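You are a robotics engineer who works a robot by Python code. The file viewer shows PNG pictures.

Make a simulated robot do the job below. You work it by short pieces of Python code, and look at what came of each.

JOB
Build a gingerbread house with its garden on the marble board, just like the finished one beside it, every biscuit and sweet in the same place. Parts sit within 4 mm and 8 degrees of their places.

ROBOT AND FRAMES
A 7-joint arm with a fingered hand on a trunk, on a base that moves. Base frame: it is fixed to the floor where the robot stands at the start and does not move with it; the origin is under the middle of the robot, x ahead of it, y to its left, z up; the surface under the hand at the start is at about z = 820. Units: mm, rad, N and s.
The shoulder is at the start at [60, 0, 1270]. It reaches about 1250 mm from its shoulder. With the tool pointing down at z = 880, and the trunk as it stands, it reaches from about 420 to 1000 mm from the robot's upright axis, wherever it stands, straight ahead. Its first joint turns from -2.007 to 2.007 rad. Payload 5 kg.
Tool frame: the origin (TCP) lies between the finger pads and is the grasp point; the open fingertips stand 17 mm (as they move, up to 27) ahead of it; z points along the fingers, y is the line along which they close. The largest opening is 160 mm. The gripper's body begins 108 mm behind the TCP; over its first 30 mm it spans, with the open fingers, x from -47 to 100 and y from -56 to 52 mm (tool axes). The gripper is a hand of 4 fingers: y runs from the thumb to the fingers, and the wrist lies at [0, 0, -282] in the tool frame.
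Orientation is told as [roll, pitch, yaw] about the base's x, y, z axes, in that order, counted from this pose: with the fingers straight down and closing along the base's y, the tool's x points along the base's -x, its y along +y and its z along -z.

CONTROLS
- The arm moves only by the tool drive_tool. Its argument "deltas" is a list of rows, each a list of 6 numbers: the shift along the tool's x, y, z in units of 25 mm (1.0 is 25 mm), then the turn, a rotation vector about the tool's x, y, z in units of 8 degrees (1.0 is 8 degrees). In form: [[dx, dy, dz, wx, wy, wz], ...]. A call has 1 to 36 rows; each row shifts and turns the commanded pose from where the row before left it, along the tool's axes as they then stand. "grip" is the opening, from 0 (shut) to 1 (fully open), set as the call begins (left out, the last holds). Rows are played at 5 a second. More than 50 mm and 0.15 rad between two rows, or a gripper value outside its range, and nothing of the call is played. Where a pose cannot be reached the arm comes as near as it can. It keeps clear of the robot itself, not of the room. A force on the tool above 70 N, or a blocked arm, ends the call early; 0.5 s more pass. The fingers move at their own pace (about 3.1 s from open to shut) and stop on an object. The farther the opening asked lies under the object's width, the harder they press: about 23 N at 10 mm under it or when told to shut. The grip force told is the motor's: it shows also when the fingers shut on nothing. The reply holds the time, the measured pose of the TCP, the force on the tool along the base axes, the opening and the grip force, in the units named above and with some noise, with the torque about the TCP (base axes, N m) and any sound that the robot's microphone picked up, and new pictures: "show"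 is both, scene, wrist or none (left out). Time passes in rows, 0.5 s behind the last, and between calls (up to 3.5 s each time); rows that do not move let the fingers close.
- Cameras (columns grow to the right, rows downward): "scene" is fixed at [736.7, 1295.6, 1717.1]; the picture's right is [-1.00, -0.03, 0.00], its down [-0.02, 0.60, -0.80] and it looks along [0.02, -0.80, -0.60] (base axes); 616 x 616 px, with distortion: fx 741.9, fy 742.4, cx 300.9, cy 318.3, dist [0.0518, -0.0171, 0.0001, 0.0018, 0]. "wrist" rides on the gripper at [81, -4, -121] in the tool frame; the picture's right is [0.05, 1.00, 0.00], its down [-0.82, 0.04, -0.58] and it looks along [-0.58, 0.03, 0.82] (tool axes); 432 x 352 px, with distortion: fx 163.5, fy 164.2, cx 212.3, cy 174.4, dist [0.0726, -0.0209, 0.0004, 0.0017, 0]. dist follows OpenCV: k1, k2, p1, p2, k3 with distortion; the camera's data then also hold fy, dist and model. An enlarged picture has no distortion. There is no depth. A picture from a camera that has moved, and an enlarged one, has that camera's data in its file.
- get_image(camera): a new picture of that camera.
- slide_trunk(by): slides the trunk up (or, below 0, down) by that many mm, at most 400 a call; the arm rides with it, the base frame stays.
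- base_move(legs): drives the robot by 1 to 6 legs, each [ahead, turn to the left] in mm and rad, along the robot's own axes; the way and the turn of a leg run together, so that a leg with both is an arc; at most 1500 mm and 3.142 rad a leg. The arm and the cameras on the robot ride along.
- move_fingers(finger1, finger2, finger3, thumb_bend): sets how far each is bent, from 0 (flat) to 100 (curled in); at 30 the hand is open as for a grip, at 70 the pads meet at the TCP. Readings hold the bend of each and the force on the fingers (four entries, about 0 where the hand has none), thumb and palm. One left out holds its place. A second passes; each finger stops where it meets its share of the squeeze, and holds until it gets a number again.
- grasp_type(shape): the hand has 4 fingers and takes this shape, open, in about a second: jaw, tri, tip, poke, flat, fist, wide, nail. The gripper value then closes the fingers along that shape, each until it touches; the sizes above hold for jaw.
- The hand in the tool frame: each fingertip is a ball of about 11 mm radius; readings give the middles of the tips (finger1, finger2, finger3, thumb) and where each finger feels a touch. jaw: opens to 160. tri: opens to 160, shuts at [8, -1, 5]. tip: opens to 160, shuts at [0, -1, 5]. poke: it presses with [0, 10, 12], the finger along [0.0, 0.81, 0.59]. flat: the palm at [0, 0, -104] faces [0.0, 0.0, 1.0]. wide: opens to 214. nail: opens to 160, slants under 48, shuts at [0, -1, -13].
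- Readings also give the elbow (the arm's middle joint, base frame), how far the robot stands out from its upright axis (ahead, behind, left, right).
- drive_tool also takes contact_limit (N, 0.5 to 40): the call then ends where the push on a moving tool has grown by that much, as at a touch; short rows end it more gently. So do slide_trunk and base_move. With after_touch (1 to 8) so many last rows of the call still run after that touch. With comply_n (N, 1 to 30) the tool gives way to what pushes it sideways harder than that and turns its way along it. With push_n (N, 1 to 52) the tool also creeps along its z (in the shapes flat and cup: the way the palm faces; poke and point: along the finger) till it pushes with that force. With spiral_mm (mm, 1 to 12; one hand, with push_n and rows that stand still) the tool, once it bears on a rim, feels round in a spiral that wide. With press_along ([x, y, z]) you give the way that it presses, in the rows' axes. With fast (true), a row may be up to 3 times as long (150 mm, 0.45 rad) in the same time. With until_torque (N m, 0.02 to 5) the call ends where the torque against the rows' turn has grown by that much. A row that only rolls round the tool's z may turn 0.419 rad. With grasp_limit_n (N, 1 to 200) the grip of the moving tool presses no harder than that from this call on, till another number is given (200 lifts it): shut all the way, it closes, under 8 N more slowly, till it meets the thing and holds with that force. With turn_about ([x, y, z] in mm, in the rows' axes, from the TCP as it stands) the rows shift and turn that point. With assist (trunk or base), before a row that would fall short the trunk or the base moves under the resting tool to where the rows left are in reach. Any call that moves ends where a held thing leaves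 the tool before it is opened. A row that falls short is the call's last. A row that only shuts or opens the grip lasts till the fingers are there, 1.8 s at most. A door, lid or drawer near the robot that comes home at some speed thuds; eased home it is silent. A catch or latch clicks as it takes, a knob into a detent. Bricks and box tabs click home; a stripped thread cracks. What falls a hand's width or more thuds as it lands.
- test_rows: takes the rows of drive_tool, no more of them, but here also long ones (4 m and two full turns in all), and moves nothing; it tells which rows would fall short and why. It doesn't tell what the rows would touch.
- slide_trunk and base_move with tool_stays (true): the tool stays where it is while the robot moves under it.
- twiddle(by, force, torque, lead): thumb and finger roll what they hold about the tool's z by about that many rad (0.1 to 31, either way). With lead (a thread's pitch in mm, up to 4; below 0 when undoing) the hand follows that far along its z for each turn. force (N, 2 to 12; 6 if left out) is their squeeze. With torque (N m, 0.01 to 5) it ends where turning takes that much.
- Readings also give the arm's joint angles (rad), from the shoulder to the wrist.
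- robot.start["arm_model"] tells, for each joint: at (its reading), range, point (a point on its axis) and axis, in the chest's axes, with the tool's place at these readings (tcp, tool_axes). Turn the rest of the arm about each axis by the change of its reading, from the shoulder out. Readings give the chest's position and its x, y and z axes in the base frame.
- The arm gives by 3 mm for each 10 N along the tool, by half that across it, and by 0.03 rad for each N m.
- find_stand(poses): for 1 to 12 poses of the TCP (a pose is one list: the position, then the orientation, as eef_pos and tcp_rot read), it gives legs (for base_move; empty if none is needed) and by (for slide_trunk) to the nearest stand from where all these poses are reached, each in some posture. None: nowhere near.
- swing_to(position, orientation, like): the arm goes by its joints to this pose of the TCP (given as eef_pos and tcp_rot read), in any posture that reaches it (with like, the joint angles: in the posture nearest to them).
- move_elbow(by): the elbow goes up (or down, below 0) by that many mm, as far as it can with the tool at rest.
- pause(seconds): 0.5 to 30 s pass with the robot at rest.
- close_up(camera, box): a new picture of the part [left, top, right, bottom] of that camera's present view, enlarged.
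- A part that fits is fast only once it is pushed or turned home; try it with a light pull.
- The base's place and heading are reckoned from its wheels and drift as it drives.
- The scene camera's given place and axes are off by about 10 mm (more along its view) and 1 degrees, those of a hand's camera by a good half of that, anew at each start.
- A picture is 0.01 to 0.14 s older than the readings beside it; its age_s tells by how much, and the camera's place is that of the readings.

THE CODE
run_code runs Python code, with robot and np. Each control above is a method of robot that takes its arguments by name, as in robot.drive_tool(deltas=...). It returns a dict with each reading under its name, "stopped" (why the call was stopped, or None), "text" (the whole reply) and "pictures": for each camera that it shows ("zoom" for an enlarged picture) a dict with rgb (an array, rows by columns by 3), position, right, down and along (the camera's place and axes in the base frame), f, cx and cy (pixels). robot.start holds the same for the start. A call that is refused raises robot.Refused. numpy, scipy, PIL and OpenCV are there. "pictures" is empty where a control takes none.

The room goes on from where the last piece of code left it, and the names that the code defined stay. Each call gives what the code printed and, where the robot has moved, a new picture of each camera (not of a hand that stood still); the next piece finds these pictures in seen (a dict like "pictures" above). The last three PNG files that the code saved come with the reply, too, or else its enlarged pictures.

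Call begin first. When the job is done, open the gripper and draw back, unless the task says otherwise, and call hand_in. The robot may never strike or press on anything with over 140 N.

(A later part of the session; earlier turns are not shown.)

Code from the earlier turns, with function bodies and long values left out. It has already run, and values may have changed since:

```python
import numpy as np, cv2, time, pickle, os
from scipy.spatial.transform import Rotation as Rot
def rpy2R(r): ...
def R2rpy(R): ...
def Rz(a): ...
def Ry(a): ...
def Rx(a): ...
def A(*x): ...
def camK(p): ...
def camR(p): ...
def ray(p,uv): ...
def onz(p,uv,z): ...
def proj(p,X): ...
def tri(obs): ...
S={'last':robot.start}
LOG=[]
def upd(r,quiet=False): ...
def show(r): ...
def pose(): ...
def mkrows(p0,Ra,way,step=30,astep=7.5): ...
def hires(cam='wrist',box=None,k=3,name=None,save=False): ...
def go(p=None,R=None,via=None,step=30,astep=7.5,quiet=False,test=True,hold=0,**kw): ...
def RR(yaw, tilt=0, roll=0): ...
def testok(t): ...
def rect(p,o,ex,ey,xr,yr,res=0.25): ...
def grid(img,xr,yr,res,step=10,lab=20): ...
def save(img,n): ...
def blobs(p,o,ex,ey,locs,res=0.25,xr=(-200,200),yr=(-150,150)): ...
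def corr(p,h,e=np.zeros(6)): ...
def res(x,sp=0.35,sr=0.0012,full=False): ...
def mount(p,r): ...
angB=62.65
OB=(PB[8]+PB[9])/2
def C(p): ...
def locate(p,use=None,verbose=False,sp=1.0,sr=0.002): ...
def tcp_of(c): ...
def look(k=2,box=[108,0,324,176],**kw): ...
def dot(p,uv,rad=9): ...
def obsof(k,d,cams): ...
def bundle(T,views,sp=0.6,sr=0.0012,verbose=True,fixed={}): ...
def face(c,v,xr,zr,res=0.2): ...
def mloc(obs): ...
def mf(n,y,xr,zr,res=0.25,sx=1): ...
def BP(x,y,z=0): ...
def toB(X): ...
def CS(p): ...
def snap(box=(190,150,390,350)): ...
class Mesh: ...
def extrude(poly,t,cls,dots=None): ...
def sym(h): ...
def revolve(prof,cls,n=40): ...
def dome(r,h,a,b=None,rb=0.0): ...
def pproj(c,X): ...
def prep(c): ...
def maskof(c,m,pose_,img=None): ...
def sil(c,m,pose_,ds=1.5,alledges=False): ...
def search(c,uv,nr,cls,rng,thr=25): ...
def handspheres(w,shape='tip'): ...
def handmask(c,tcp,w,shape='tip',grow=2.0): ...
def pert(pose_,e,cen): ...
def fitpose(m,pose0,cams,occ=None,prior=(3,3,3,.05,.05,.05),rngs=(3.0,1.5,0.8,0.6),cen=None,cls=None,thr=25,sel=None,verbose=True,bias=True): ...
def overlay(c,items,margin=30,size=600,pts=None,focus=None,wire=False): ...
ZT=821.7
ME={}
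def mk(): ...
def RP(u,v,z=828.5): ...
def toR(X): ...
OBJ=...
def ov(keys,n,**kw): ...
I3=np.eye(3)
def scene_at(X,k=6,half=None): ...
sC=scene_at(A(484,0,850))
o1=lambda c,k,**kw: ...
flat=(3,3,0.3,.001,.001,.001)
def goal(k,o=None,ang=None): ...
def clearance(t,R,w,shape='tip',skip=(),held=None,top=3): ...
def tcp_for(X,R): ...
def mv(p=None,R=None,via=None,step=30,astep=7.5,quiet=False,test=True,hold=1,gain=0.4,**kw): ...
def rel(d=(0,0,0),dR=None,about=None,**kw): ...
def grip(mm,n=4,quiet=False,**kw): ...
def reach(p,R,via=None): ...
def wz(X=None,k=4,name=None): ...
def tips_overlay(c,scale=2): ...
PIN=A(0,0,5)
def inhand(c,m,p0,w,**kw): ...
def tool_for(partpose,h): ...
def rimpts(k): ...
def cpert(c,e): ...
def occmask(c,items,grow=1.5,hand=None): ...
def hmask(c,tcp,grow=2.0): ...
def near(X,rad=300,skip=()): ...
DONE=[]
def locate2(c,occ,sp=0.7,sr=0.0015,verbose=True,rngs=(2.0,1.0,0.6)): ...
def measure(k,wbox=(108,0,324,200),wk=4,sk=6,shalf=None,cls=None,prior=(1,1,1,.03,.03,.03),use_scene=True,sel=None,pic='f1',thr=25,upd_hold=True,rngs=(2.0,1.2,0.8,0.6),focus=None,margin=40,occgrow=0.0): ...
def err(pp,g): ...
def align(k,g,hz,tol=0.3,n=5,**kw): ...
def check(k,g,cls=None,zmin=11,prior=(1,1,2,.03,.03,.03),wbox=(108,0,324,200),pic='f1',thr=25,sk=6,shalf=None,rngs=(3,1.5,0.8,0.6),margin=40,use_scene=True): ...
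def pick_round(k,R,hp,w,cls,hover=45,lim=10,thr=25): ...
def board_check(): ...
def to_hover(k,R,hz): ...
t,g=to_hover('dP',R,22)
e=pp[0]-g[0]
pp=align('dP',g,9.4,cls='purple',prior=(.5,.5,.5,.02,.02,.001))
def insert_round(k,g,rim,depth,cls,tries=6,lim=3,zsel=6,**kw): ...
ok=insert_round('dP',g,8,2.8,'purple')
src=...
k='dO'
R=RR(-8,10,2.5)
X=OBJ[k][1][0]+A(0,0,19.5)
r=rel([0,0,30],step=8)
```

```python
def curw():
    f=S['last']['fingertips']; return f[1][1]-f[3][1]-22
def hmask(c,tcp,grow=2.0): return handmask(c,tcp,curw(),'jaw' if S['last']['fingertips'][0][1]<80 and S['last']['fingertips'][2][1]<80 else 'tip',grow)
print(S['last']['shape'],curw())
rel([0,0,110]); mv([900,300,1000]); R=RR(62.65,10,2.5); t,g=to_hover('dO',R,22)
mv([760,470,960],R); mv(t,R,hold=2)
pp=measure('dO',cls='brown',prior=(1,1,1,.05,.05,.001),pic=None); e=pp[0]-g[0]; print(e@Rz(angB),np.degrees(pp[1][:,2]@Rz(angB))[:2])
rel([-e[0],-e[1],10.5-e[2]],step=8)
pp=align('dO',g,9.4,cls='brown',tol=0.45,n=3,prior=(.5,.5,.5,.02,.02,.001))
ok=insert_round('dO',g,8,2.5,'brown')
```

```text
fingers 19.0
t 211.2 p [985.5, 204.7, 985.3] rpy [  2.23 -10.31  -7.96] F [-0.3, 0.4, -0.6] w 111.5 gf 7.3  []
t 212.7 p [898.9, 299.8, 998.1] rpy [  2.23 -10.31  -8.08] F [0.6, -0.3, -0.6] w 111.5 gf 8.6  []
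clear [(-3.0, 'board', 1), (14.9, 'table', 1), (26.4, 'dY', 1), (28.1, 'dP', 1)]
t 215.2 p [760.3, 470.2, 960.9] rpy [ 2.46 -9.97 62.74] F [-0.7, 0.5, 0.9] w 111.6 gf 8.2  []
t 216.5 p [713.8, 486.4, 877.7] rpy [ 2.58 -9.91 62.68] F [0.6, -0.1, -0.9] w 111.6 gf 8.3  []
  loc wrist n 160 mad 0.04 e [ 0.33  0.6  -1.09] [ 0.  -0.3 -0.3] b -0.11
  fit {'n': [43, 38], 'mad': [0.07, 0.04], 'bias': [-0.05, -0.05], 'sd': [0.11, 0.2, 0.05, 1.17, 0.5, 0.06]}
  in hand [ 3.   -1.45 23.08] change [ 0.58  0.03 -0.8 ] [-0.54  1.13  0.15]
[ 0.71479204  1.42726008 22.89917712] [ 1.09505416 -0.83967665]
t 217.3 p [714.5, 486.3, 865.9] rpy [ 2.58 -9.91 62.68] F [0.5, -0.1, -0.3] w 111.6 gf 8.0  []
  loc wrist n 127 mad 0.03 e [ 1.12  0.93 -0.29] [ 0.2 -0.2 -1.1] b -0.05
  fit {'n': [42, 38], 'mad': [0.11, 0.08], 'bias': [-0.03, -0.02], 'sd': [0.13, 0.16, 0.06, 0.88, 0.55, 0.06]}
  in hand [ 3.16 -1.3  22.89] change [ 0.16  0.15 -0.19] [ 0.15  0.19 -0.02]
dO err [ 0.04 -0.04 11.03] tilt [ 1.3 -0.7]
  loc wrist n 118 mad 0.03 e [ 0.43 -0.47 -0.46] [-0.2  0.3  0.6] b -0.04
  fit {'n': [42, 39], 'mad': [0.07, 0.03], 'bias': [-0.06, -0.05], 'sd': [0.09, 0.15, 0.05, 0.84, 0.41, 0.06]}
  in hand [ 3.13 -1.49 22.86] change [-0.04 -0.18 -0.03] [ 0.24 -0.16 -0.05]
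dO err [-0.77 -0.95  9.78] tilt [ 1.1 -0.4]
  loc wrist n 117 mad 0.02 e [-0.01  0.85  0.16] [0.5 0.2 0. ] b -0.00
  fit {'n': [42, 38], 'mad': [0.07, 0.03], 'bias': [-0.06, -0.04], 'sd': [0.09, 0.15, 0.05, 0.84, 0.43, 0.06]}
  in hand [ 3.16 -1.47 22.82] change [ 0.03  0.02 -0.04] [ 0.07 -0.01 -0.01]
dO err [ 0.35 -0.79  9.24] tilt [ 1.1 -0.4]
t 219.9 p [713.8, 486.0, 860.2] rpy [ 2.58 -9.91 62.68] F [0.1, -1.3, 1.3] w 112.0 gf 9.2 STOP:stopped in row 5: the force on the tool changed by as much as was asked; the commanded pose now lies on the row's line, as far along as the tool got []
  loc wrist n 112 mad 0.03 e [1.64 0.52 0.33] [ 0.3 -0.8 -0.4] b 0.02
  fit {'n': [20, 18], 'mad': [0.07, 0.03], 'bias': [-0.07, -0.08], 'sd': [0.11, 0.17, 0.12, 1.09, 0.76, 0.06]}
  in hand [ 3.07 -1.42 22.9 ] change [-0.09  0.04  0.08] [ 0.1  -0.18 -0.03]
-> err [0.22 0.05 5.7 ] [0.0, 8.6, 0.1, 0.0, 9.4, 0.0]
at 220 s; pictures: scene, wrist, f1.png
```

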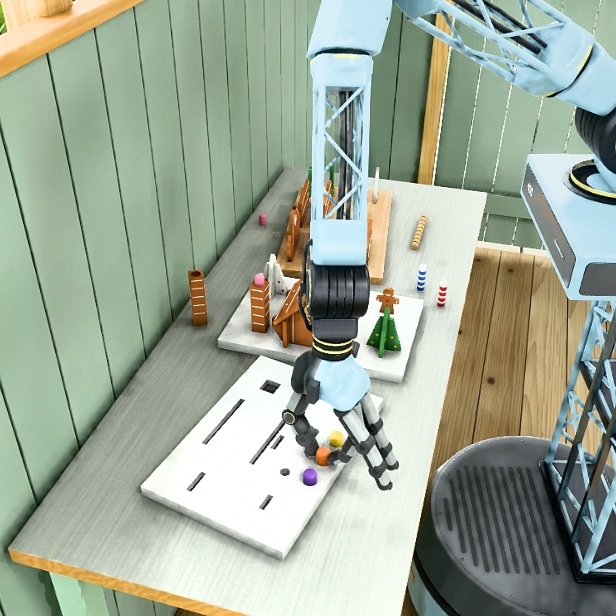

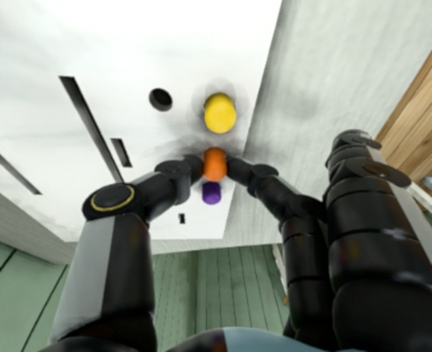

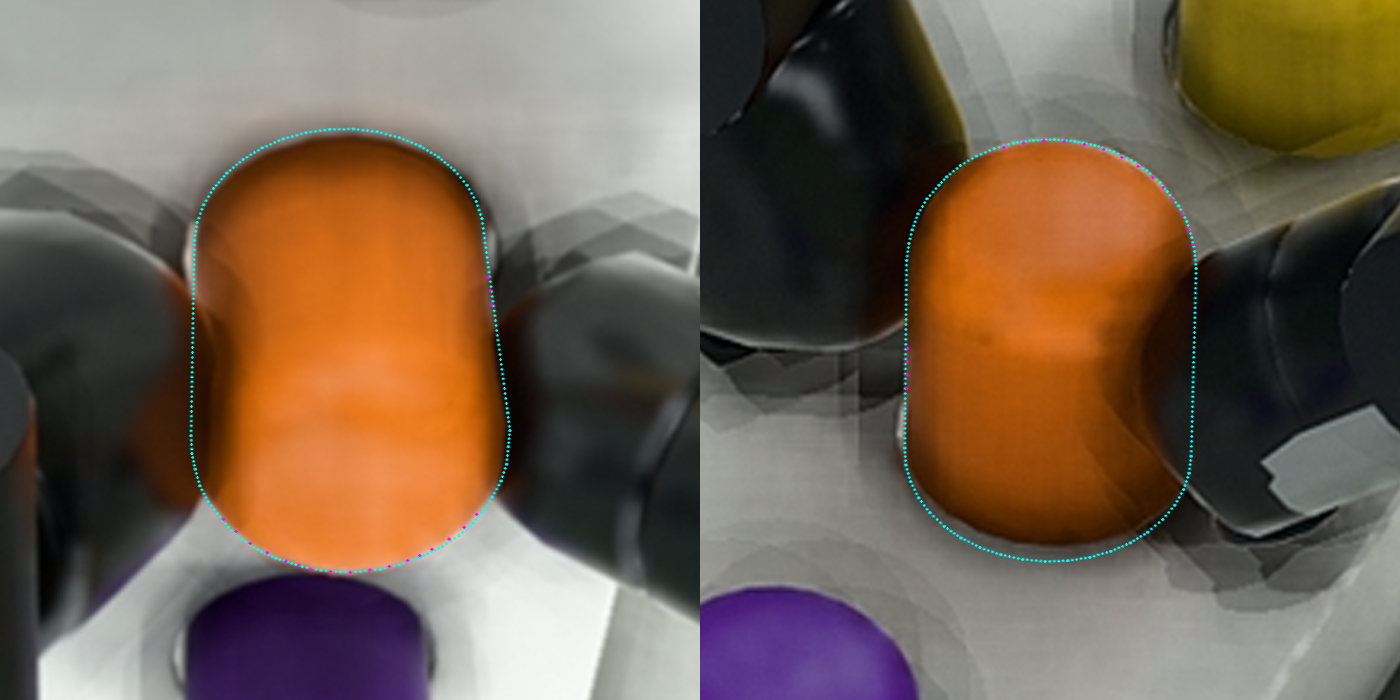

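```python
r=upd(robot.move_fingers(finger2=61,thumb_bend=60)); print(r['bend'],r['fingertips'],r['finger forces'])
rel([0,0,40],step=8); DONE.append('dO'); check('dO',g,cls='brown',prior=(1,1,3,.03,.03,.001))
rel([0,0,90])
r=upd(robot.grasp_type(shape='tip')); r=grip(28,n=12,grasp_limit_n=200); print(r['bend'])
for k in('cB','cR'):
    for yaw in(-60,-90,-120,-150,20):
        R=RR(yaw,0,3); t=tcp_for(OBJ[k][1][0]+A(0,0,50),R); print(k,yaw,clearance(t,R,28,skip=[k]),reach(t,R,via=[(t+A(0,0,150),R)]))
```

```text
t 221.2 p [713.7, 485.1, 861.8] rpy [ 2.41 -9.91 62.74] F [-0.9, 0.5, 4.2] w 120.6 gf 1.7  []
[21.0, 61.0, 2.0, 61.0] [[30.0, 99.2, 2.9], [0.2, 28.2, 5.9], [-29.8, 125.2, -13.9], [-0.5, -31.5, 4.8]] [0.1, 0.0, 0.1, 0.1, 3.3, 0.0]
t 222.9 p [713.9, 486.5, 899.4] rpy [  2.58 -10.03  62.68] F [0.5, 0.0, -0.3] w 120.5 gf 0.1  []
  loc wrist n 196 mad 0.04 e [ 0.6   0.59 -0.5 ] [-0.1  0.   0.4] b -0.29
  fit {'n': [37, 36], 'mad': [0.03, 0.02], 'bias': [-0.11, -0.13], 'sd': [0.05, 0.12, 0.1, 1.32, 0.64, 0.06]}
dO off goal [ 0.17 -0.46  0.28] deg [0.21 0.1  0.  ]
t 224.2 p [713.2, 485.8, 992.4] rpy [ 2.52 -9.85 62.68] F [-0.2, -0.3, 0.7] w 122.0 gf 0.2  []
t 225.1 p [713.3, 485.9, 992.0] rpy [ 2.46 -9.91 62.57] F [0.2, -0.8, 0.2] w 64.0 gf 0.1  []
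t 229.0 p [713.3, 485.9, 992.0] rpy [ 2.46 -9.91 62.57] F [0.2, -0.1, 0.4] w 27.6 gf 0.0  []
[1.0, 63.0, 2.0, 63.0]
cB -60 [(5.6, 'Mman', 2), (25.1, 'mboard', 6), (31.2, 'MdP', 6)] would fall short: row 2, 3, 4, 5 (row 2: joint 4 at its end (1 is at the shoulder); short by 12.0 mm and 0.052 rad; the last pose is in reach with the trunk moved by 100.0 mm; with assist the robot looks for a place from which the rows are in reach)
cB -90 [(11.8, 'w1', 6), (26.4, 'mboard', 6), (27.7, 'rack', 6)] would fall short: row 2, 3, 4, 5 (row 2: joint 4 at its end (1 is at the shoulder); short by 27.0 mm and 0.122 rad; the last pose is in reach with the trunk moved by 100.0 mm; with assist the robot looks for a place from which the rows are in reach)
cB -120 [(6.8, 'w1', 2), (18.4, 'cR', 1), (27.7, 'rack', 6)] would fall short: row 3, 4, 5, 6 (row 3: joint 4, 7 at its end (1 is at the shoulder); short by 11.0 mm and 0.07 rad; the last pose is in reach with the trunk moved by 100.0 mm; with assist the robot looks for a place from which the rows are in reach)
cB -150 [(7.0, 'cR', 1), (11.4, 'w1', 2), (28.0, 'rack', 6)] would fall short: row 3, 4, 5 (row 3: joint 4, 7 at its end (1 is at the shoulder); short by 66.0 mm and 0.314 rad; the last pose is in reach with the trunk moved by 100.0 mm; with assist the robot looks for a place from which the rows are in reach)
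cB 20 [(8.3, 'cR', 6), (27.4, 'mboard', 6), (33.2, 'table', 1)] would fall short: row 2, 3 (row 2: joint 4 at its end (1 is at the shoulder); short by 255.0 mm and 0.349 rad; the last pose is in reach with the trunk moved by 50.0 mm; with assist the robot looks for a place from which the rows are in reach)
cR -60 [(-1.5, 'Mman', 2), (25.7, 'mboard', 6), (33.8, 'table', 1)] would fall short: row 2, 3, 4, 5 (row 2: joint 4 at its end (1 is at the shoulder); short by 29.0 mm and 0.122 rad; the last pose is in reach with the trunk moved by 150.0 mm; with assist the robot looks for a place from which the rows are in reach)
cR -90 [(3.8, 'Mman', 2), (25.7, 'mboard', 6), (33.8, 'table', 1)] would fall short: row 2, 3, 4, 5 (row 2: joint 4 at its end (1 is at the shoulder); short by 36.0 mm and 0.192 rad; the last pose is in reach with the trunk moved by 150.0 mm; with assist the robot looks for a place from which the rows are in reach)
cR -120 [(10.2, 'cB', 6), (26.6, 'mboard', 6), (33.8, 'table', 1)] would fall short: row 3, 4, 5, 6 (row 3: joint 4, 7 at its end (1 is at the shoulder); short by 16.0 mm and 0.087 rad; the last pose is in reach with the trunk moved by 200.0 mm; with assist the robot looks for a place from which the rows are in reach)
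cR -150 [(9.9, 'cB', 0), (33.8, 'table', 1), (38.9, 'mboard', 0)] would fall short: row 3, 4, 5 (row 3: joint 4 at its end (1 is at the shoulder); short by 96.0 mm and 0.471 rad; the last pose is in reach with the trunk moved by 150.0 mm; with assist the robot looks for a place from which the rows are in reach)
cR 20 [(9.7, 'cB', 1), (33.8, 'table', 1), (40.1, 'mboard', 1)] would fall short: row 2, 3 (row 2: joint 4 at its end (1 is at the shoulder); short by 261.0 mm and 0.384 rad; the last pose is in reach with the trunk moved by 150.0 mm; with assist the robot looks for a place from which the rows are in reach)
at 229 s; pictures: scene, wrist, f1.png
```

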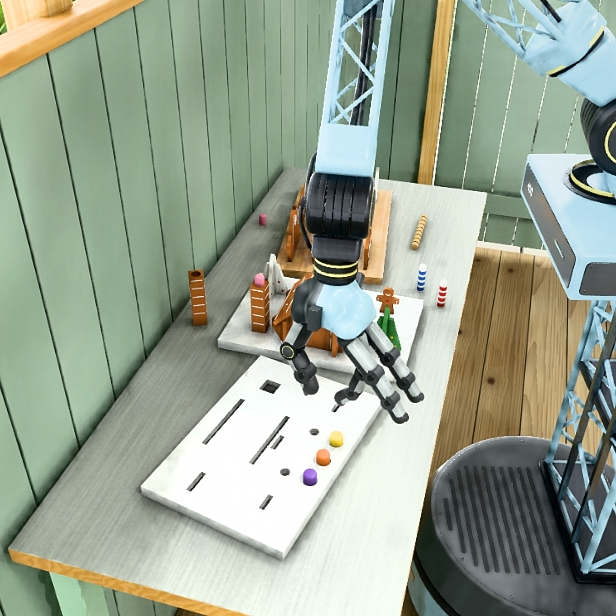

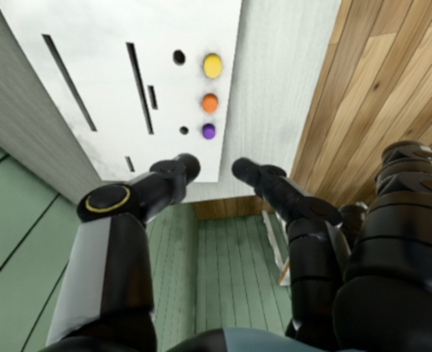

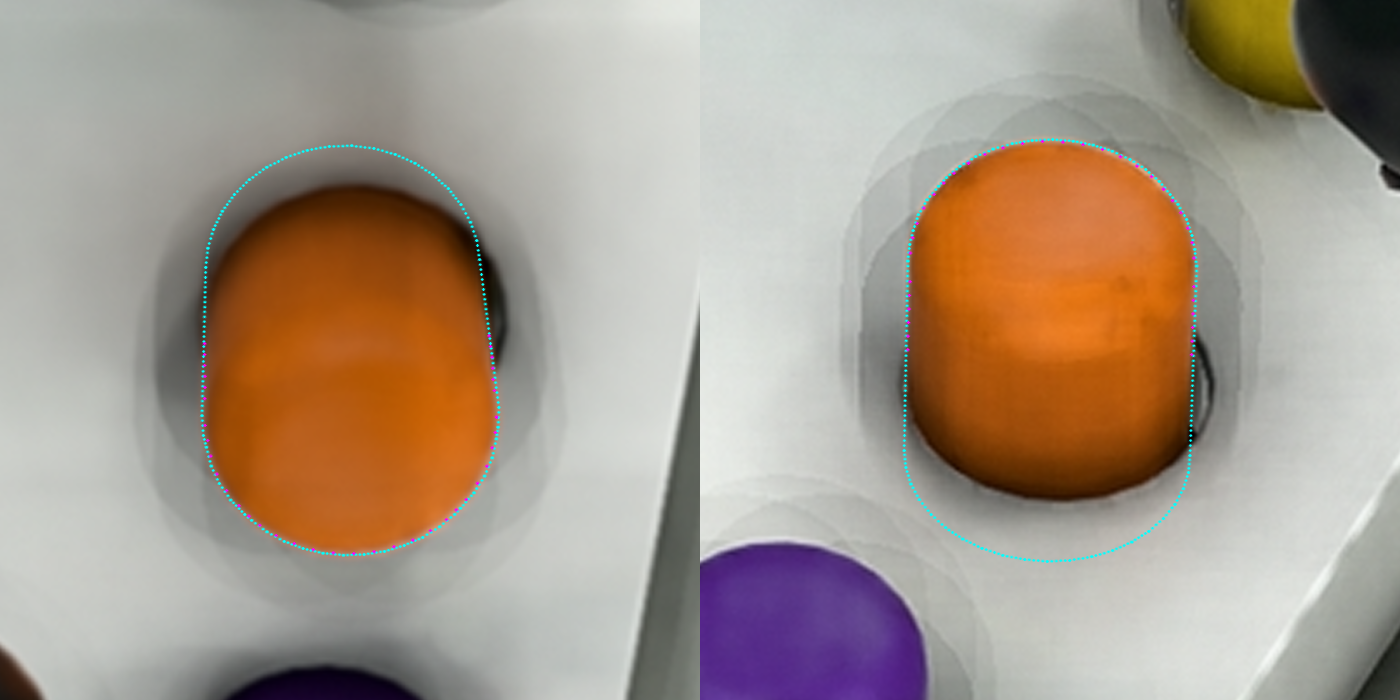

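```python
mv([740,400,1030],RR(-60,0,3))
r=upd(robot.slide_trunk(by=280)); S['cmd']=None; print(r['joint angles'],r['chest position'])
r=mv([700,300,1060],RR(-150,0,3)); print(r['joint angles'],r['elbow'])
for k in('cB','cR'):
    for yaw in(-200,-220,-239,-260):
        R=RR(yaw,0,3); t=tcp_for(OBJ[k][1][0]+A(0,0,50),R); print(k,yaw,clearance(t,R,28,skip=[k]),reach(t,R,via=[(t+A(0,0,130),R)]))
```

```text
t 233.0 p [739.4, 399.8, 1028.9] rpy [  3.09  -0.17 -60.16] F [-0.1, 0.0, -0.2] w 27.6 gf 0.1  []
t 237.9 p [740.5, 398.9, 1280.2] rpy [  3.04  -0.23 -59.93] F [-0.2, 0.5, -0.3] w 27.6 gf 0.1 STOP:the arm was blocked (the scanner: something stands in the trunk's way); the commanded pose is now the measured one []
[-0.117, 0.532, 0.424, 2.117, -0.433, 0.518, 0.323] [177.7, 150.7, 1517.5]
t 240.9 p [699.3, 302.2, 1060.5] rpy [ 2.6400e+00 -6.0000e-02 -1.5017e+02] F [-0.1, 0.1, -0.1] w 27.3 gf 0.0  []
[-0.414, 0.888, -0.063, 2.197, 0.073, 0.049, 1.339] [619.4, 307.6, 1798.1]
cB -200 [(31.9, 'mboard', 1), (33.2, 'table', 1), (33.9, 'cR', 1)] every row is in reach
cB -220 [(33.2, 'table', 1), (34.0, 'mboard', 1), (45.2, 'cR', 1)] every row is in reach
cB -239 [(33.2, 'table', 1), (38.6, 'mboard', 1), (53.6, 'cR', 1)] every row is in reach
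cB -260 [(33.2, 'table', 1), (46.0, 'cR', 0), (46.3, 'mboard', 1)] every row is in reach
cR -200 [(32.6, 'mboard', 1), (33.1, 'cB', 6), (33.8, 'table', 1)] would fall short: row 2 (row 2: joint 4 at its end (1 is at the shoulder); short by 68.0 mm and 0.157 rad; another posture of the arm reaches the last pose; with assist the robot looks for a place from which the rows are in reach)
cR -220 [(25.2, 'mboard', 1), (33.8, 'table', 1), (47.1, 'cB', 0)] would fall short: row 2 (row 2: joint 4 at its end (1 is at the shoulder); short by 61.0 mm and 0.209 rad; another posture of the arm reaches the last pose; with assist the robot looks for a place from which the rows are in reach)
cR -239 [(20.2, 'mboard', 1), (33.8, 'table', 1), (49.2, 'Mman', 1)] would fall short: row 3 (row 3: joint 4 at its end (1 is at the shoulder); short by 41.0 mm and 0.157 rad; another posture of the arm reaches the last pose; with assist the robot looks for a place from which the rows are in reach)
cR -260 [(17.6, 'mboard', 1), (33.8, 'table', 1), (44.0, 'cB', 1)] would fall short: row 3 (row 3: joint 4 at its end (1 is at the shoulder); short by 24.0 mm and 0.122 rad; another posture of the arm reaches the last pose; with assist the robot looks for a place from which the rows are in reach)
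at 241 s; pictures: scene, wrist
```

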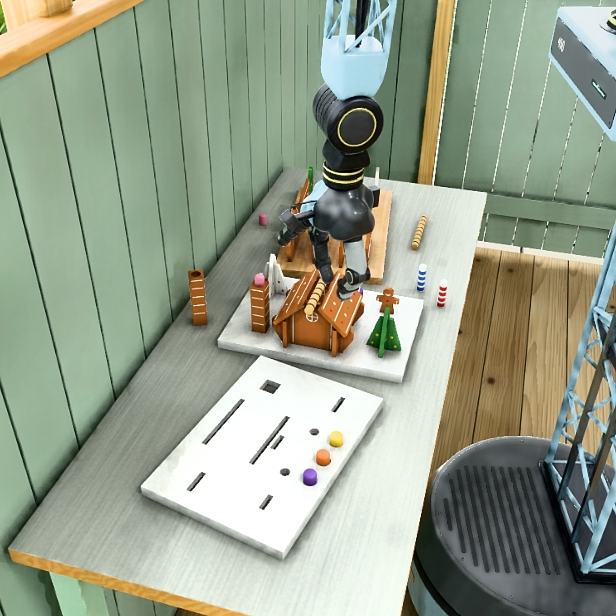

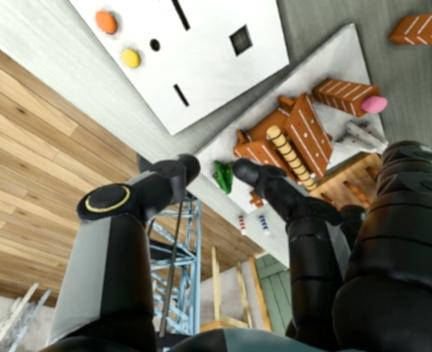

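```python
print([ (l['clock'],l['elbow'],l['chest position'][2]) for l in LOG[-3:]])
for k in('cB','cR'):
    for yaw,tilt in[(-239,15),(-220,15),(-220,22),(-205,20)]:
        R=RR(yaw,tilt,3); t=tcp_for(OBJ[k][1][0]+A(0,0,50),R); print(k,yaw,tilt,clearance(t,R,28,skip=[k]),reach(t,R,via=[(A(600,150,1030),R),(t+A(0,0,110),R)]))
for k in('cB','cR'):
    for yaw,tilt in[(-207,15),(-190,15),(-150,15),(-117,15)]:
        R=RR(yaw,tilt,3); t=tcp_for(goal(k)[0]+A(0,0,50),R); print(k,yaw,tilt,clearance(t,R,28,skip=[k]),reach(t,R,via=[(t+A(0,0,110),R)]))
```

```text
[(233.0, [521.2, 199.2, 1680.8], 1268.4), (237.9, [520.5, 198.0, 1926.4], 1517.5), (240.9, [619.4, 307.6, 1798.1], 1517.6)]
cB -239 15 [(33.5, 'table', 1), (37.5, 'mboard', 1), (53.5, 'cR', 1)] every row is in reach
cB -220 15 [(33.4, 'mboard', 1), (33.5, 'table', 1), (45.1, 'cR', 1)] every row is in reach
cB -220 22 [(31.5, 'table', 6), (33.3, 'mboard', 1), (45.0, 'cR', 1)] every row is in reach
cB -205 20 [(32.1, 'mboard', 1), (32.5, 'table', 6), (38.3, 'cR', 1)] every row is in reach
cR -239 15 [(21.4, 'mboard', 1), (34.1, 'table', 1), (47.0, 'Mman', 1)] every row is in reach
cR -220 15 [(26.8, 'mboard', 1), (34.1, 'table', 1), (45.2, 'cB', 0)] every row is in reach
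cR -220 22 [(27.7, 'mboard', 1), (32.1, 'table', 6), (42.6, 'cB', 0)] every row is in reach
cR -205 20 [(31.0, 'cB', 6), (32.7, 'mboard', 1), (33.1, 'table', 6)] every row is in reach
cB -207 15 [(24.7, 'board', 1), (29.4, 'dO', 1), (32.4, 'dY', 1)] every row is in reach
cB -190 15 [(24.0, 'dO', 1), (24.7, 'board', 1), (25.2, 'dY', 1)] every row is in reach
cB -150 15 [(10.5, 'dY', 1), (24.7, 'board', 1), (25.1, 'dO', 1)] every row is in reach
cB -117 15 [(8.3, 'dY', 1), (24.7, 'board', 1), (36.7, 'dO', 1)] every row is in reach
cR -207 15 [(24.7, 'board', 1), (25.0, 'dY', 6), (34.2, 'dP', 0)] every row is in reach
cR -190 15 [(24.7, 'board', 1), (29.6, 'dP', 1), (37.9, 'dY', 6)] every row is in reach
cR -150 15 [(13.4, 'dP', 1), (24.7, 'board', 1), (42.6, 'table', 1)] every row is in reach
cR -117 15 [(7.6, 'dP', 1), (24.7, 'board', 1), (33.6, 'dO', 1)] every row is in reach
at 241 s; pictures: scene, wrist
```

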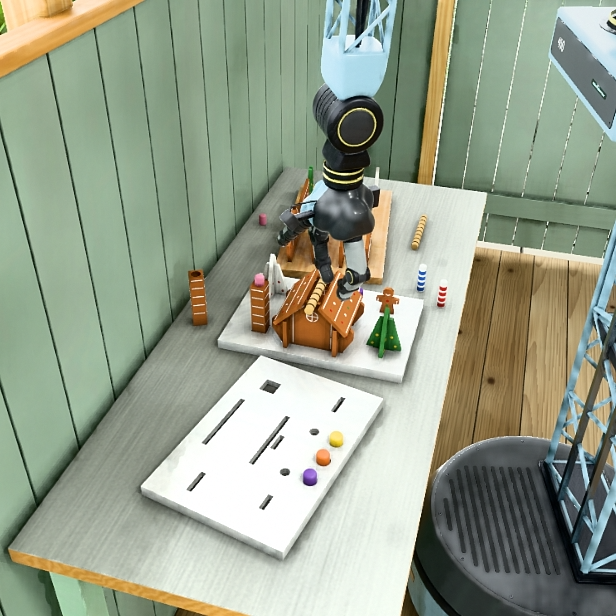

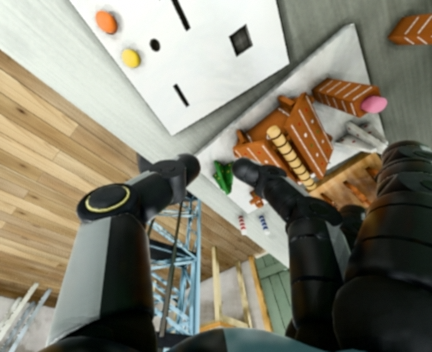

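```python
R=RR(-225,15,3); k='cR'; t=tcp_for(OBJ[k][1][0]+A(0,0,50),R)
r=mv([620,160,1030],R); print(r['joint angles'],r['elbow'])
r=mv(t+A(0,0,110),R); print(r['joint angles'],r['elbow'])
r=mv(t+A(0,0,50),R,hold=2); print(r['joint angles'],r['elbow'])
cw=prep(C(hires('wrist',[108,0,324,200],k=4)))
for k,cl in[('cB','blue'),('cR','red')]:
    q=fitpose(ME['cane'],(A(*OBJ[k][1][0][:2],ZT),I3),[cw,sC],prior=flat,cls=cl,occ=[hmask(cw,tcp_of(cw)),None]); print(k,q[0].round(2)); OBJ[k][1]=q
save(np.hstack([overlay(cw,[(ME['cane'],OBJ['cR'][1])]),overlay(cw,[(ME['cane'],OBJ['cB'][1])]),overlay(sC,[(ME['cane'],OBJ['cR'][1])])]),'f1')
```

```text
t 243.8 p [620.4, 159.9, 1029.3] rpy [  2.86 -15.13 134.76] F [0.4, -0.6, -0.1] w 27.3 gf 0.1  []
[0.113, 0.976, 0.058, 2.244, 0.48, 0.178, 1.78] [671.8, 97.0, 1762.4]
t 245.7 p [466.1, 27.6, 988.3] rpy [  2.81 -15.13 134.82] F [-0.2, 0.3, -0.2] w 27.3 gf 0.0  []
[0.567, 1.112, 0.056, 2.416, 0.298, -0.122, 1.513] [629.9, -104.8, 1701.4]
t 247.2 p [464.5, 29.6, 927.1] rpy [  3.09 -15.07 135.22] F [-0.9, -0.1, 0.9] w 27.3 gf 0.1  []
[0.571, 1.255, 0.061, 2.323, 0.302, -0.175, 1.499] [645.1, -114.8, 1634.0]
  fit {'n': [58, 70], 'mad': [0.27, 0.03], 'bias': [0.1, -0.03], 'sd': [0.05, 0.07, 0.09, 0.06, 0.05, 0.06]}
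cB [500.96 -29.66 822.04]
  fit {'n': [68, 73], 'mad': [0.17, 0.07], 'bias': [0.14, -0.05], 'sd': [0.04, 0.06, 0.1, 0.05, 0.05, 0.06]}
cR [465.13  29.79 822.66]
at 247 s; pictures: scene, wrist, f1.png
```

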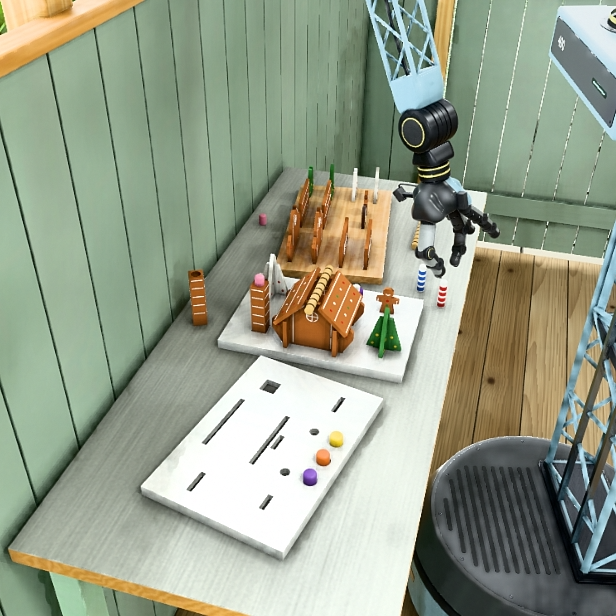

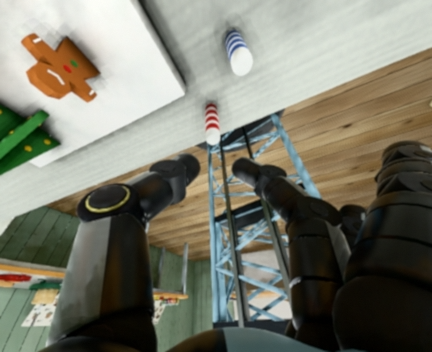

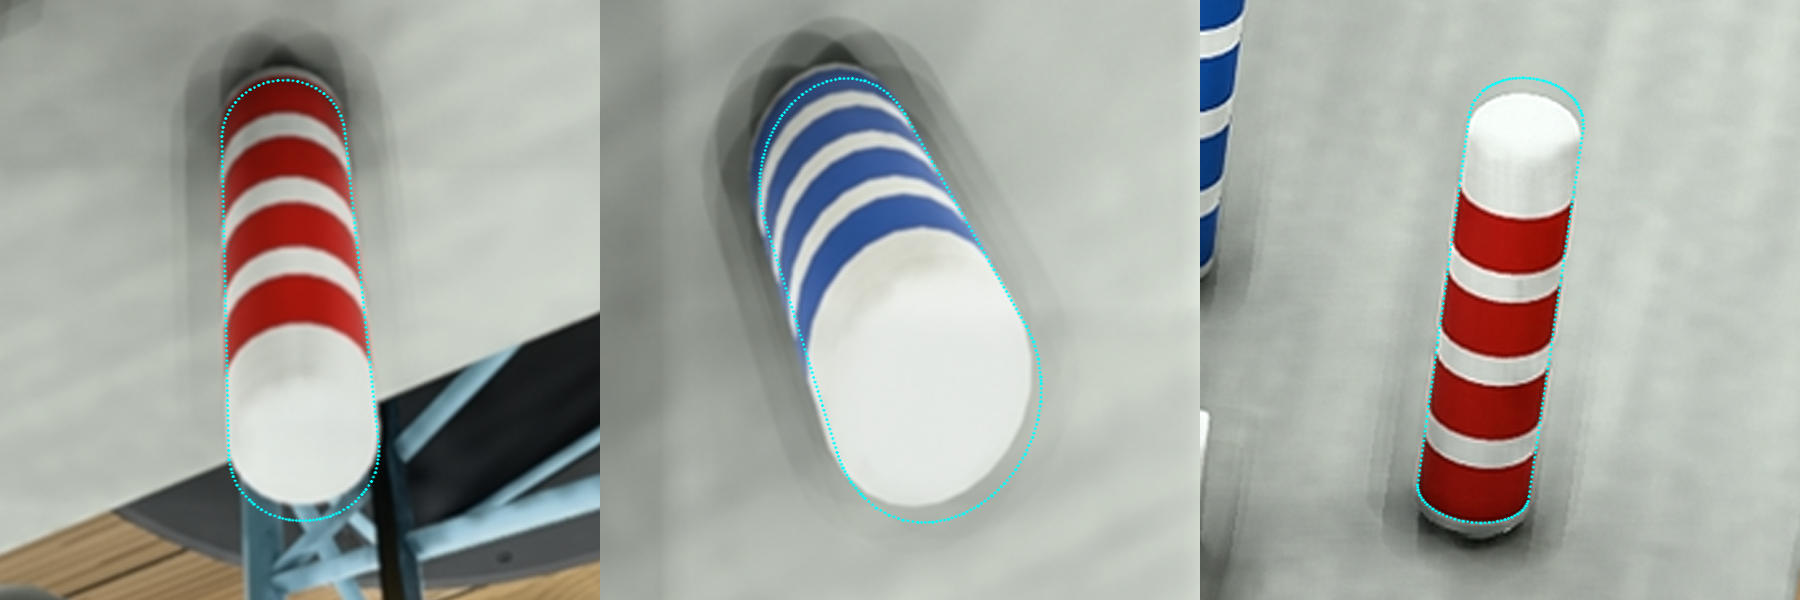

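```python
ME['cane']=revolve([(7.6,2)]+dome(7.5,64,4.5,4.5)[1:],'any')
for k in('cB','cR'):
    q=fitpose(ME['cane'],(OBJ[k][1][0]*[1,1,0]+A(0,1,ZT),I3),[cw,sC],prior=(3,3,1,.001,.001,.001),thr=15,rngs=(1.5,1,0.8,0.6),occ=[hmask(cw,tcp_of(cw)),None]); print(k,q[0].round(2)); OBJ[k][1]=q
k='cR'
t,Rt=tcp_of(cw); d=tcp_for(OBJ[k][1][0]+A(0,0,50),Rt)-t; print(d)
rel([d[0],d[1],-20]); r=rel([0,0,d[2]+20],step=5,contact_limit=3)
c=prep(wz(OBJ[k][1][0]+A(0,0,32),k=3)); t,Rt=tcp_of(c); s_=prep(scene_at(OBJ[k][1][0]+A(0,0,40)))
pp=fitpose(ME['cane'],OBJ[k][1],[c],occ=[hmask(c,(t,Rt))],prior=(1.5,1.5,0.7,.001,.001,.001),thr=15,rngs=(1.5,1,0.8,0.6))
print('pinch off',(t+Rt@PIN-pp[0]-A(0,0,50)).round(2),pp[0]-OBJ[k][1][0], S['last']['eef_pos']+Rt@PIN-OBJ[k][1][0])
save(np.hstack([overlay(cw,[(ME['cane'],OBJ['cB'][1])]),overlay(c,[(ME['cane'],pp)],margin=60),overlay(s_,[(ME['cane'],OBJ['cR'][1])],margin=60)]),'f1')
```

```text
fit {'n': [100, 118], 'mad': [0.21, 0.08], 'bias': [0.02, -0.07], 'sd': [0.03, 0.04, 0.06, 0.05, 0.05, 0.06]}
cB [501.04 -29.31 820.13]
  fit {'n': [114, 110], 'mad': [0.14, 0.07], 'bias': [0.02, -0.09], 'sd': [0.03, 0.04, 0.05, 0.05, 0.05, 0.06]}
cR [465.13  29.81 820.66]
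[-5.17028686e-02  6.41608126e-01 -5.26264231e+01]
t 247.9 p [465.8, 29.0, 908.6] rpy [  3.09 -15.07 135.28] F [0.6, 0.5, 0.4] w 27.3 gf 0.1  []
t 249.6 p [465.3, 29.5, 875.1] rpy [  3.09 -15.07 135.28] F [0.1, -0.3, -0.4] w 27.3 gf 0.1  []
  fit {'n': [114], 'mad': [0.08], 'bias': [-0.08], 'sd': [0.28, 0.21, 0.33, 0.05, 0.05, 0.06]}
pinch off [-1.52  0.44 -0.59] [-0.08981335  1.26149859 -0.27370679] [-0.93567213  0.42888442 49.6186906 ]
at 250 s; pictures: scene, wrist, f1.png
```

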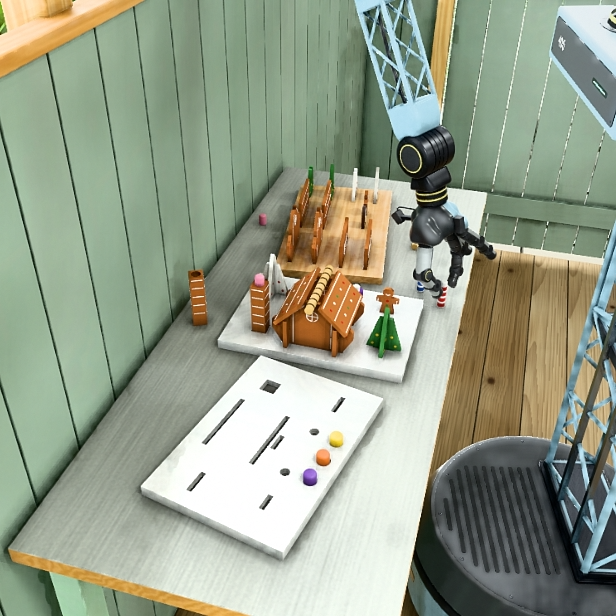

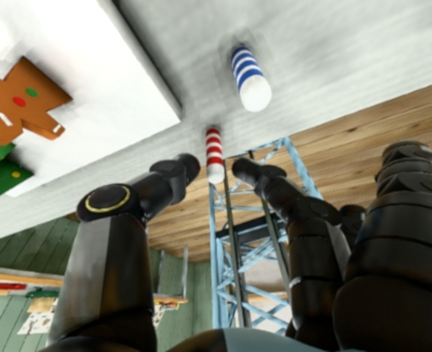

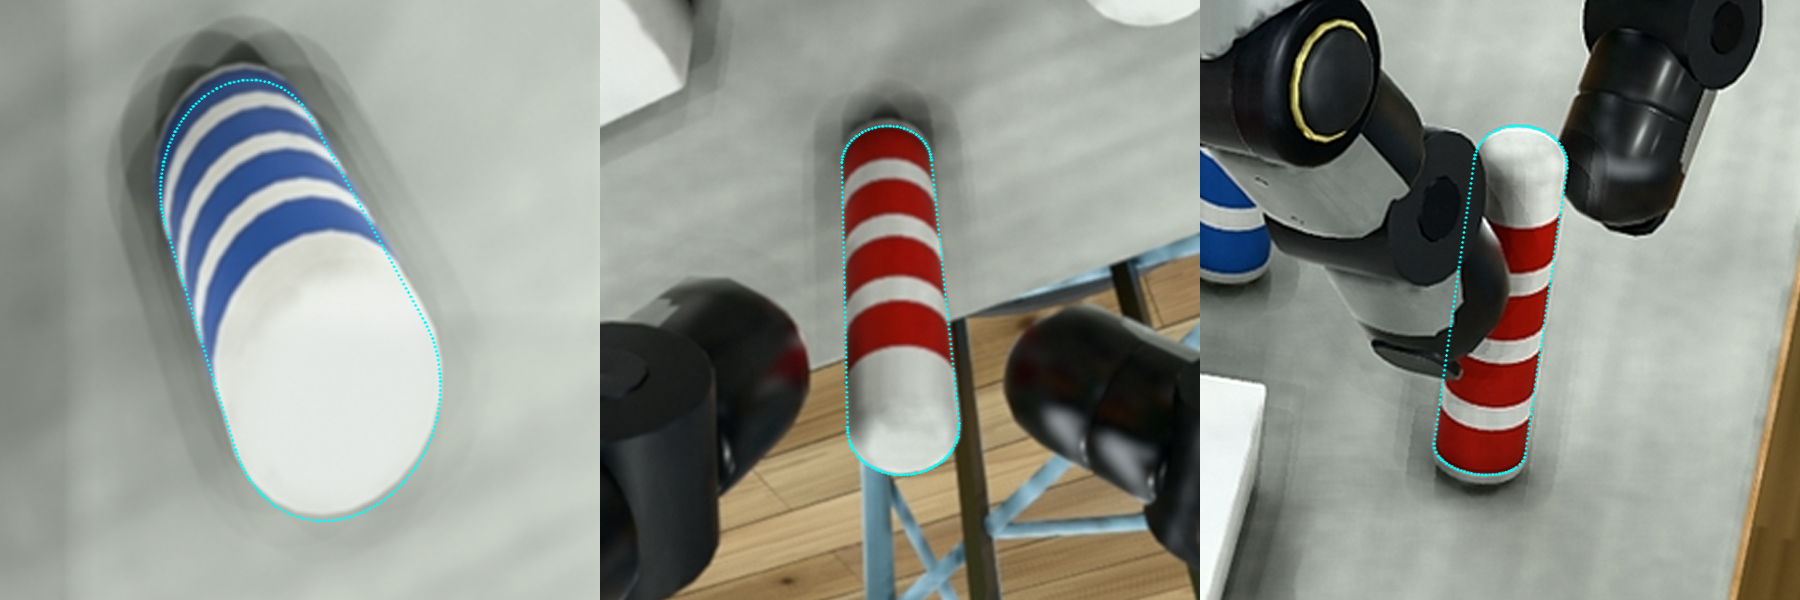

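```python
def center_round(k,hp,n=3,tol=0.8,**kw):
    m=ME[OBJ[k][0]]
    for i in range(n):
        c=prep(wz(OBJ[k][1][0]+m.V.mean(0),k=3)); t,Rt=tcp_of(c)
        pp=fitpose(m,OBJ[k][1],[c],occ=[hmask(c,(t,Rt))],prior=(1.5,1.5,0.7,.001,.001,.001),verbose=False,**kw)
        e=t+Rt@PIN-pp[0]-A(0,0,hp); print('pinch point off',e.round(2))
        if np.abs(e[:2]).max()<tol or i==n-1: return pp
        rel(-e*0.8,quiet=True)
def set_hold(k,pp,prior=(1,1,0.5,.03,.03,.001),**kw):
    m=ME[OBJ[k][0]]; c=prep(wz(pp[0]+pp[1]@m.V.mean(0),k=3)); t,Rt=tcp_of(c); pp=fitpose(m,pp,[c],occ=[hmask(c,(t,Rt),1)],prior=prior,**kw)
    S['hold']=(k,(Rt.T@(pp[0]-t),Rt.T@pp[1])); print('hold',S['hold'][1][0].round(2),pp[1][:,2].round(3)); save(overlay(c,[(m,pp)],margin=70),'f1'); return pp
ck=dict(thr=15,rngs=(1.5,1,0.8,0.6))
rel([1.2,-0.35,0]); pp=center_round('cR',50,**ck)
r=grip(9,n=8); print(r['finger forces'],r.get('touch'),r['bend'])
pp=set_hold('cR',pp,**ck)
r=rel([0,0,20],step=5); print(r['finger forces'],r.get('touch'),r['bend'])
t,Rt=pose(); h=S['hold'][1]; pp=set_hold('cR',(t+Rt@h[0],Rt@h[1]),prior=(1,1,1,.05,.05,.001),**ck)
```

```text
t 250.1 p [466.6, 29.8, 875.4] rpy [  3.09 -15.07 135.28] F [0.5, -0.1, -0.3] w 27.3 gf 0.0  []
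pinch point off [-0.11  0.23 -0.2 ]
t 252.5 p [466.5, 29.8, 875.4] rpy [  3.09 -15.07 135.28] F [0.4, 0.5, -0.2] w 12.6 gf 7.7  []
[0.0, 6.6, 0.1, 0.0, 6.6, 0.0] [None, [1.5, 7.0, 5.2], None, [0.6, -6.8, 4.1]] [25.0, 68.0, 26.0, 67.0]
  fit {'n': [85], 'mad': [0.07], 'bias': [-0.06], 'sd': [0.42, 0.33, 0.41, 0.23, 0.27, 0.06]}
hold [12.67 -2.33 52.94] [ 0.005 -0.005  1.   ]
t 253.7 p [465.7, 29.0, 894.4] rpy [  3.09 -14.95 135.28] F [-0.4, 1.5, 0.3] w 12.7 gf 7.6  []
[0.0, 6.4, 0.0, 0.0, 6.3, 0.1] [None, [0.9, 6.7, 4.5], None, [-0.7, -8.0, 4.0]] [27.0, 68.0, 26.0, 67.0]
  fit {'n': [83], 'mad': [0.08], 'bias': [-0.03], 'sd': [0.6, 0.47, 0.6, 0.29, 0.34, 0.06]}
hold [12.57 -2.28 53.28] [-0.003 -0.003  1.   ]
at 254 s; pictures: scene, wrist, f1.png
```

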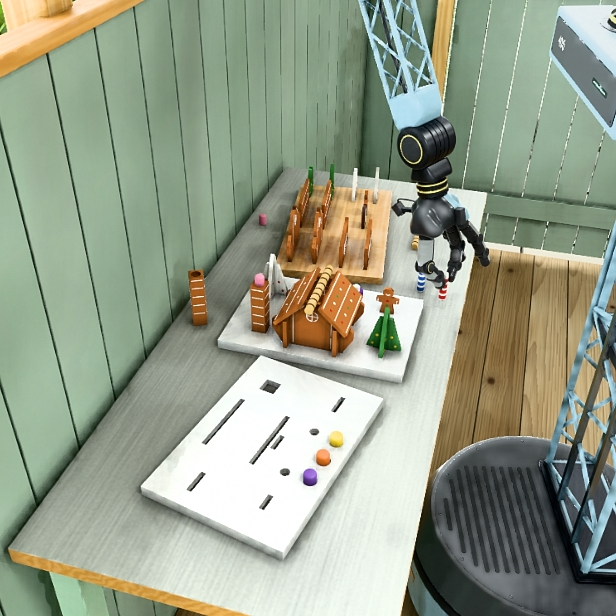

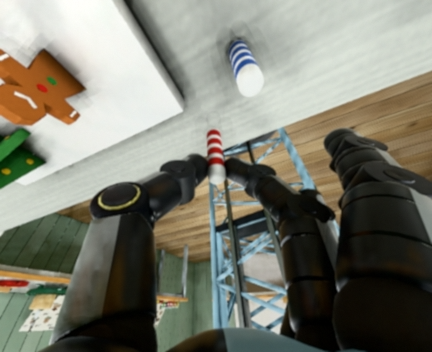

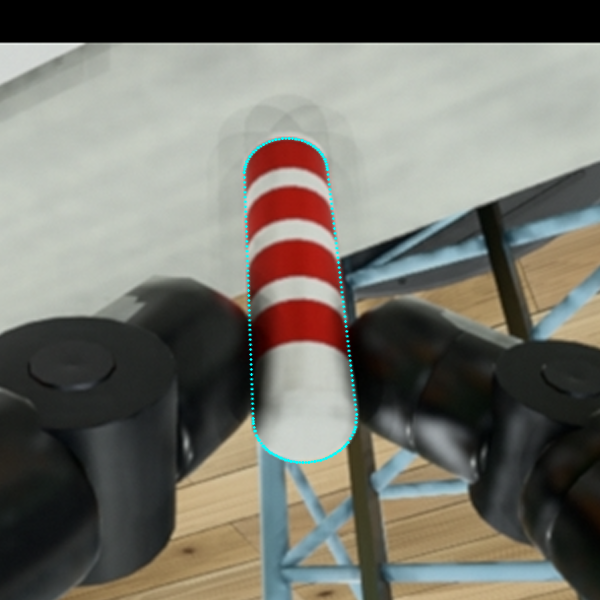

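```python
R=RR(-225,15,3)
r=rel([0,0,100]); r=mv([540,90,1050],R); print(r['elbow'])
R=RR(-200,15,3); r=mv([700,400,1050],R); print(r['elbow'])
t,g=to_hover('cR',R,22); r=mv(t,R,via=[(t+A(0,0,70),R)],hold=2)
pp=measure('cR',prior=(1,1,1,.03,.03,.001),**ck); e=pp[0]-g[0]; print(e@Rz(angB),np.degrees(pp[1][:,2]@Rz(angB))[:2])
```

```text
t 255.0 p [466.0, 29.6, 993.8] rpy [  3.09 -15.07 135.28] F [0.3, 0.3, -1.0] w 12.7 gf 7.4  []
t 256.4 p [539.1, 88.0, 1049.1] rpy [  3.09 -15.07 135.22] F [-0.3, -1.5, -0.1] w 12.7 gf 7.7  []
[639.4, 12.6, 1782.3]
t 259.5 p [697.2, 400.9, 1049.4] rpy [  3.21 -14.78 159.86] F [0.3, -0.3, -0.1] w 12.7 gf 8.2  []
[628.7, 350.6, 1761.0]
clear [(27.8, 'board', 1), (31.5, 'dY', 6), (34.1, 'dP', 1), (41.0, 'dO', 0)]
t 261.9 p [777.6, 512.8, 907.7] rpy [  2.75 -14.84 159.97] F [-0.2, -0.4, -0.1] w 12.3 gf 8.1  []
  loc wrist n 239 mad 0.06 e [-0.22 -0.03 -0.24] [ 0.2  1.4 -0.9] b 0.05
  fit {'n': [86, 45], 'mad': [0.06, 0.19], 'bias': [-0.13, -0.14], 'sd': [0.08, 0.08, 0.08, 0.13, 0.15, 0.06]}
  in hand [13.63 -3.55 51.38] change [ 1.07 -1.26 -1.9 ] [ 1.65 -1.33 -0.51]
[ 4.50191393 -0.60753854 22.78099628] [-1.99955816 -1.51577361]
at 262 s; pictures: scene, wrist, f1.png
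```

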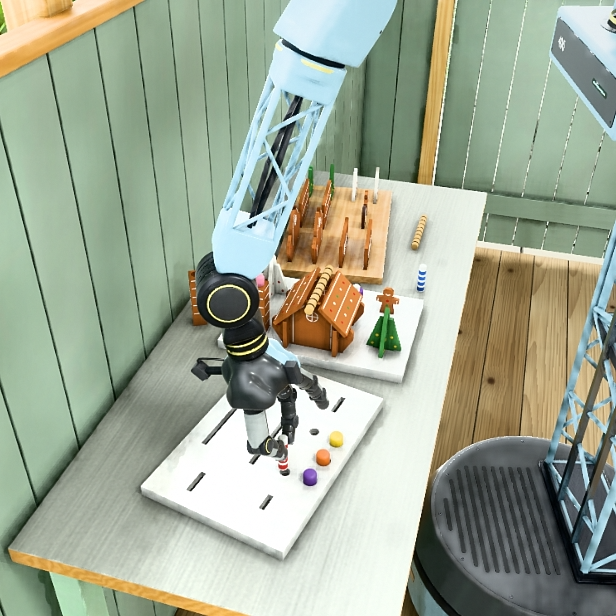

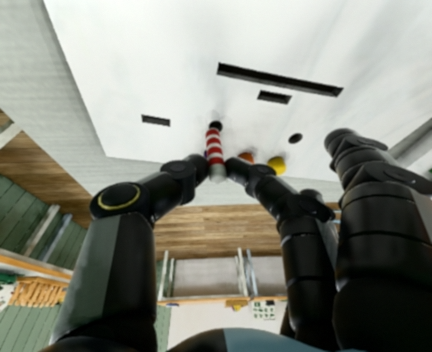

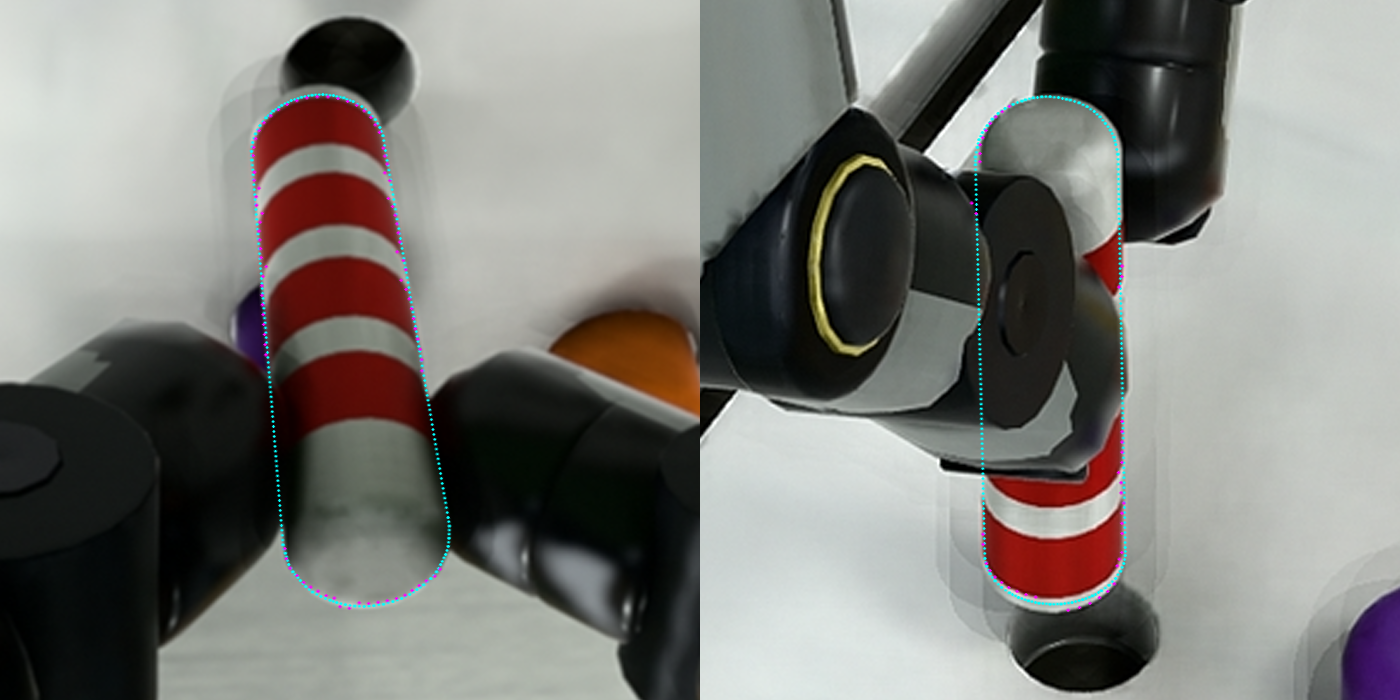

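```python
def upright(pp,g,hz,**kw):
    z=pp[1][:,2]; ax=np.cross(z,g[1][:,2]); dR=Rot.from_rotvec(ax).as_matrix(); e=pp[0]-g[0]
    return rel([-e[0],-e[1],hz-e[2]],dR=dR,about=pp[0]+(S['cmd'][0]-S['tcpv'][0]),step=8,**kw)
ckr=dict(cls='red',sel=lambda P:P[:,2]<47,rngs=(2,1.2,0.8,0.6))
pp=measure('cR',prior=(1,1,1,.03,.03,.001),**ckr); e=pp[0]-g[0]; print(e@Rz(angB),np.degrees(pp[1][:,2]@Rz(angB))[:2])
upright(pp,g,12)
pp=align('cR',g,9.5,tol=0.4,n=4,prior=(.5,.5,.5,.02,.02,.001),**ckr)
```

```text
loc wrist n 239 mad 0.06 e [-0.24 -0.02 -0.28] [ 0.1  1.5 -0.9] b 0.03
  fit {'n': [45, 33], 'mad': [0.05, 0.02], 'bias': [-0.07, -0.1], 'sd': [0.2, 0.2, 0.13, 0.27, 0.25, 0.06]}
  in hand [13.79 -3.53 50.44] change [ 0.16  0.01 -0.94] [0.09 0.68 0.01]
[ 4.5680635  -0.97531737 23.62135173] [-2.17104534 -0.85542742]
t 262.8 p [775.0, 509.9, 898.3] rpy [  5.1  -14.27 159.45] F [0.1, -0.1, -0.2] w 12.3 gf 8.5  []
  loc wrist n 233 mad 0.07 e [ 0.52  1.37 -0.43] [0.9 1.2 0.7] b 0.02
  fit {'n': [46, 32], 'mad': [0.03, 0.03], 'bias': [-0.09, -0.07], 'sd': [0.17, 0.18, 0.13, 0.25, 0.2, 0.06]}
  in hand [13.79 -3.67 50.65] change [ 0.   -0.13  0.2 ] [ 0.18 -0.05 -0.05]
cR err [-1.31 -0.27 13.4 ] tilt [-0.3 -0.1]
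  loc wrist n 213 mad 0.07 e [-0.5  -0.22 -0.66] [-0.1  0.3 -0.7] b 0.01
  fit {'n': [48, 32], 'mad': [0.03, 0.03], 'bias': [-0.09, -0.08], 'sd': [0.16, 0.15, 0.13, 0.22, 0.2, 0.06]}
  in hand [13.85 -3.68 50.6 ] change [ 0.06 -0.01 -0.05] [ 0.03  0.01 -0.01]
cR err [ 0.13 -0.17  8.59] tilt [-0.2 -0.1]
at 263 s; pictures: scene, wrist, f1.png
```

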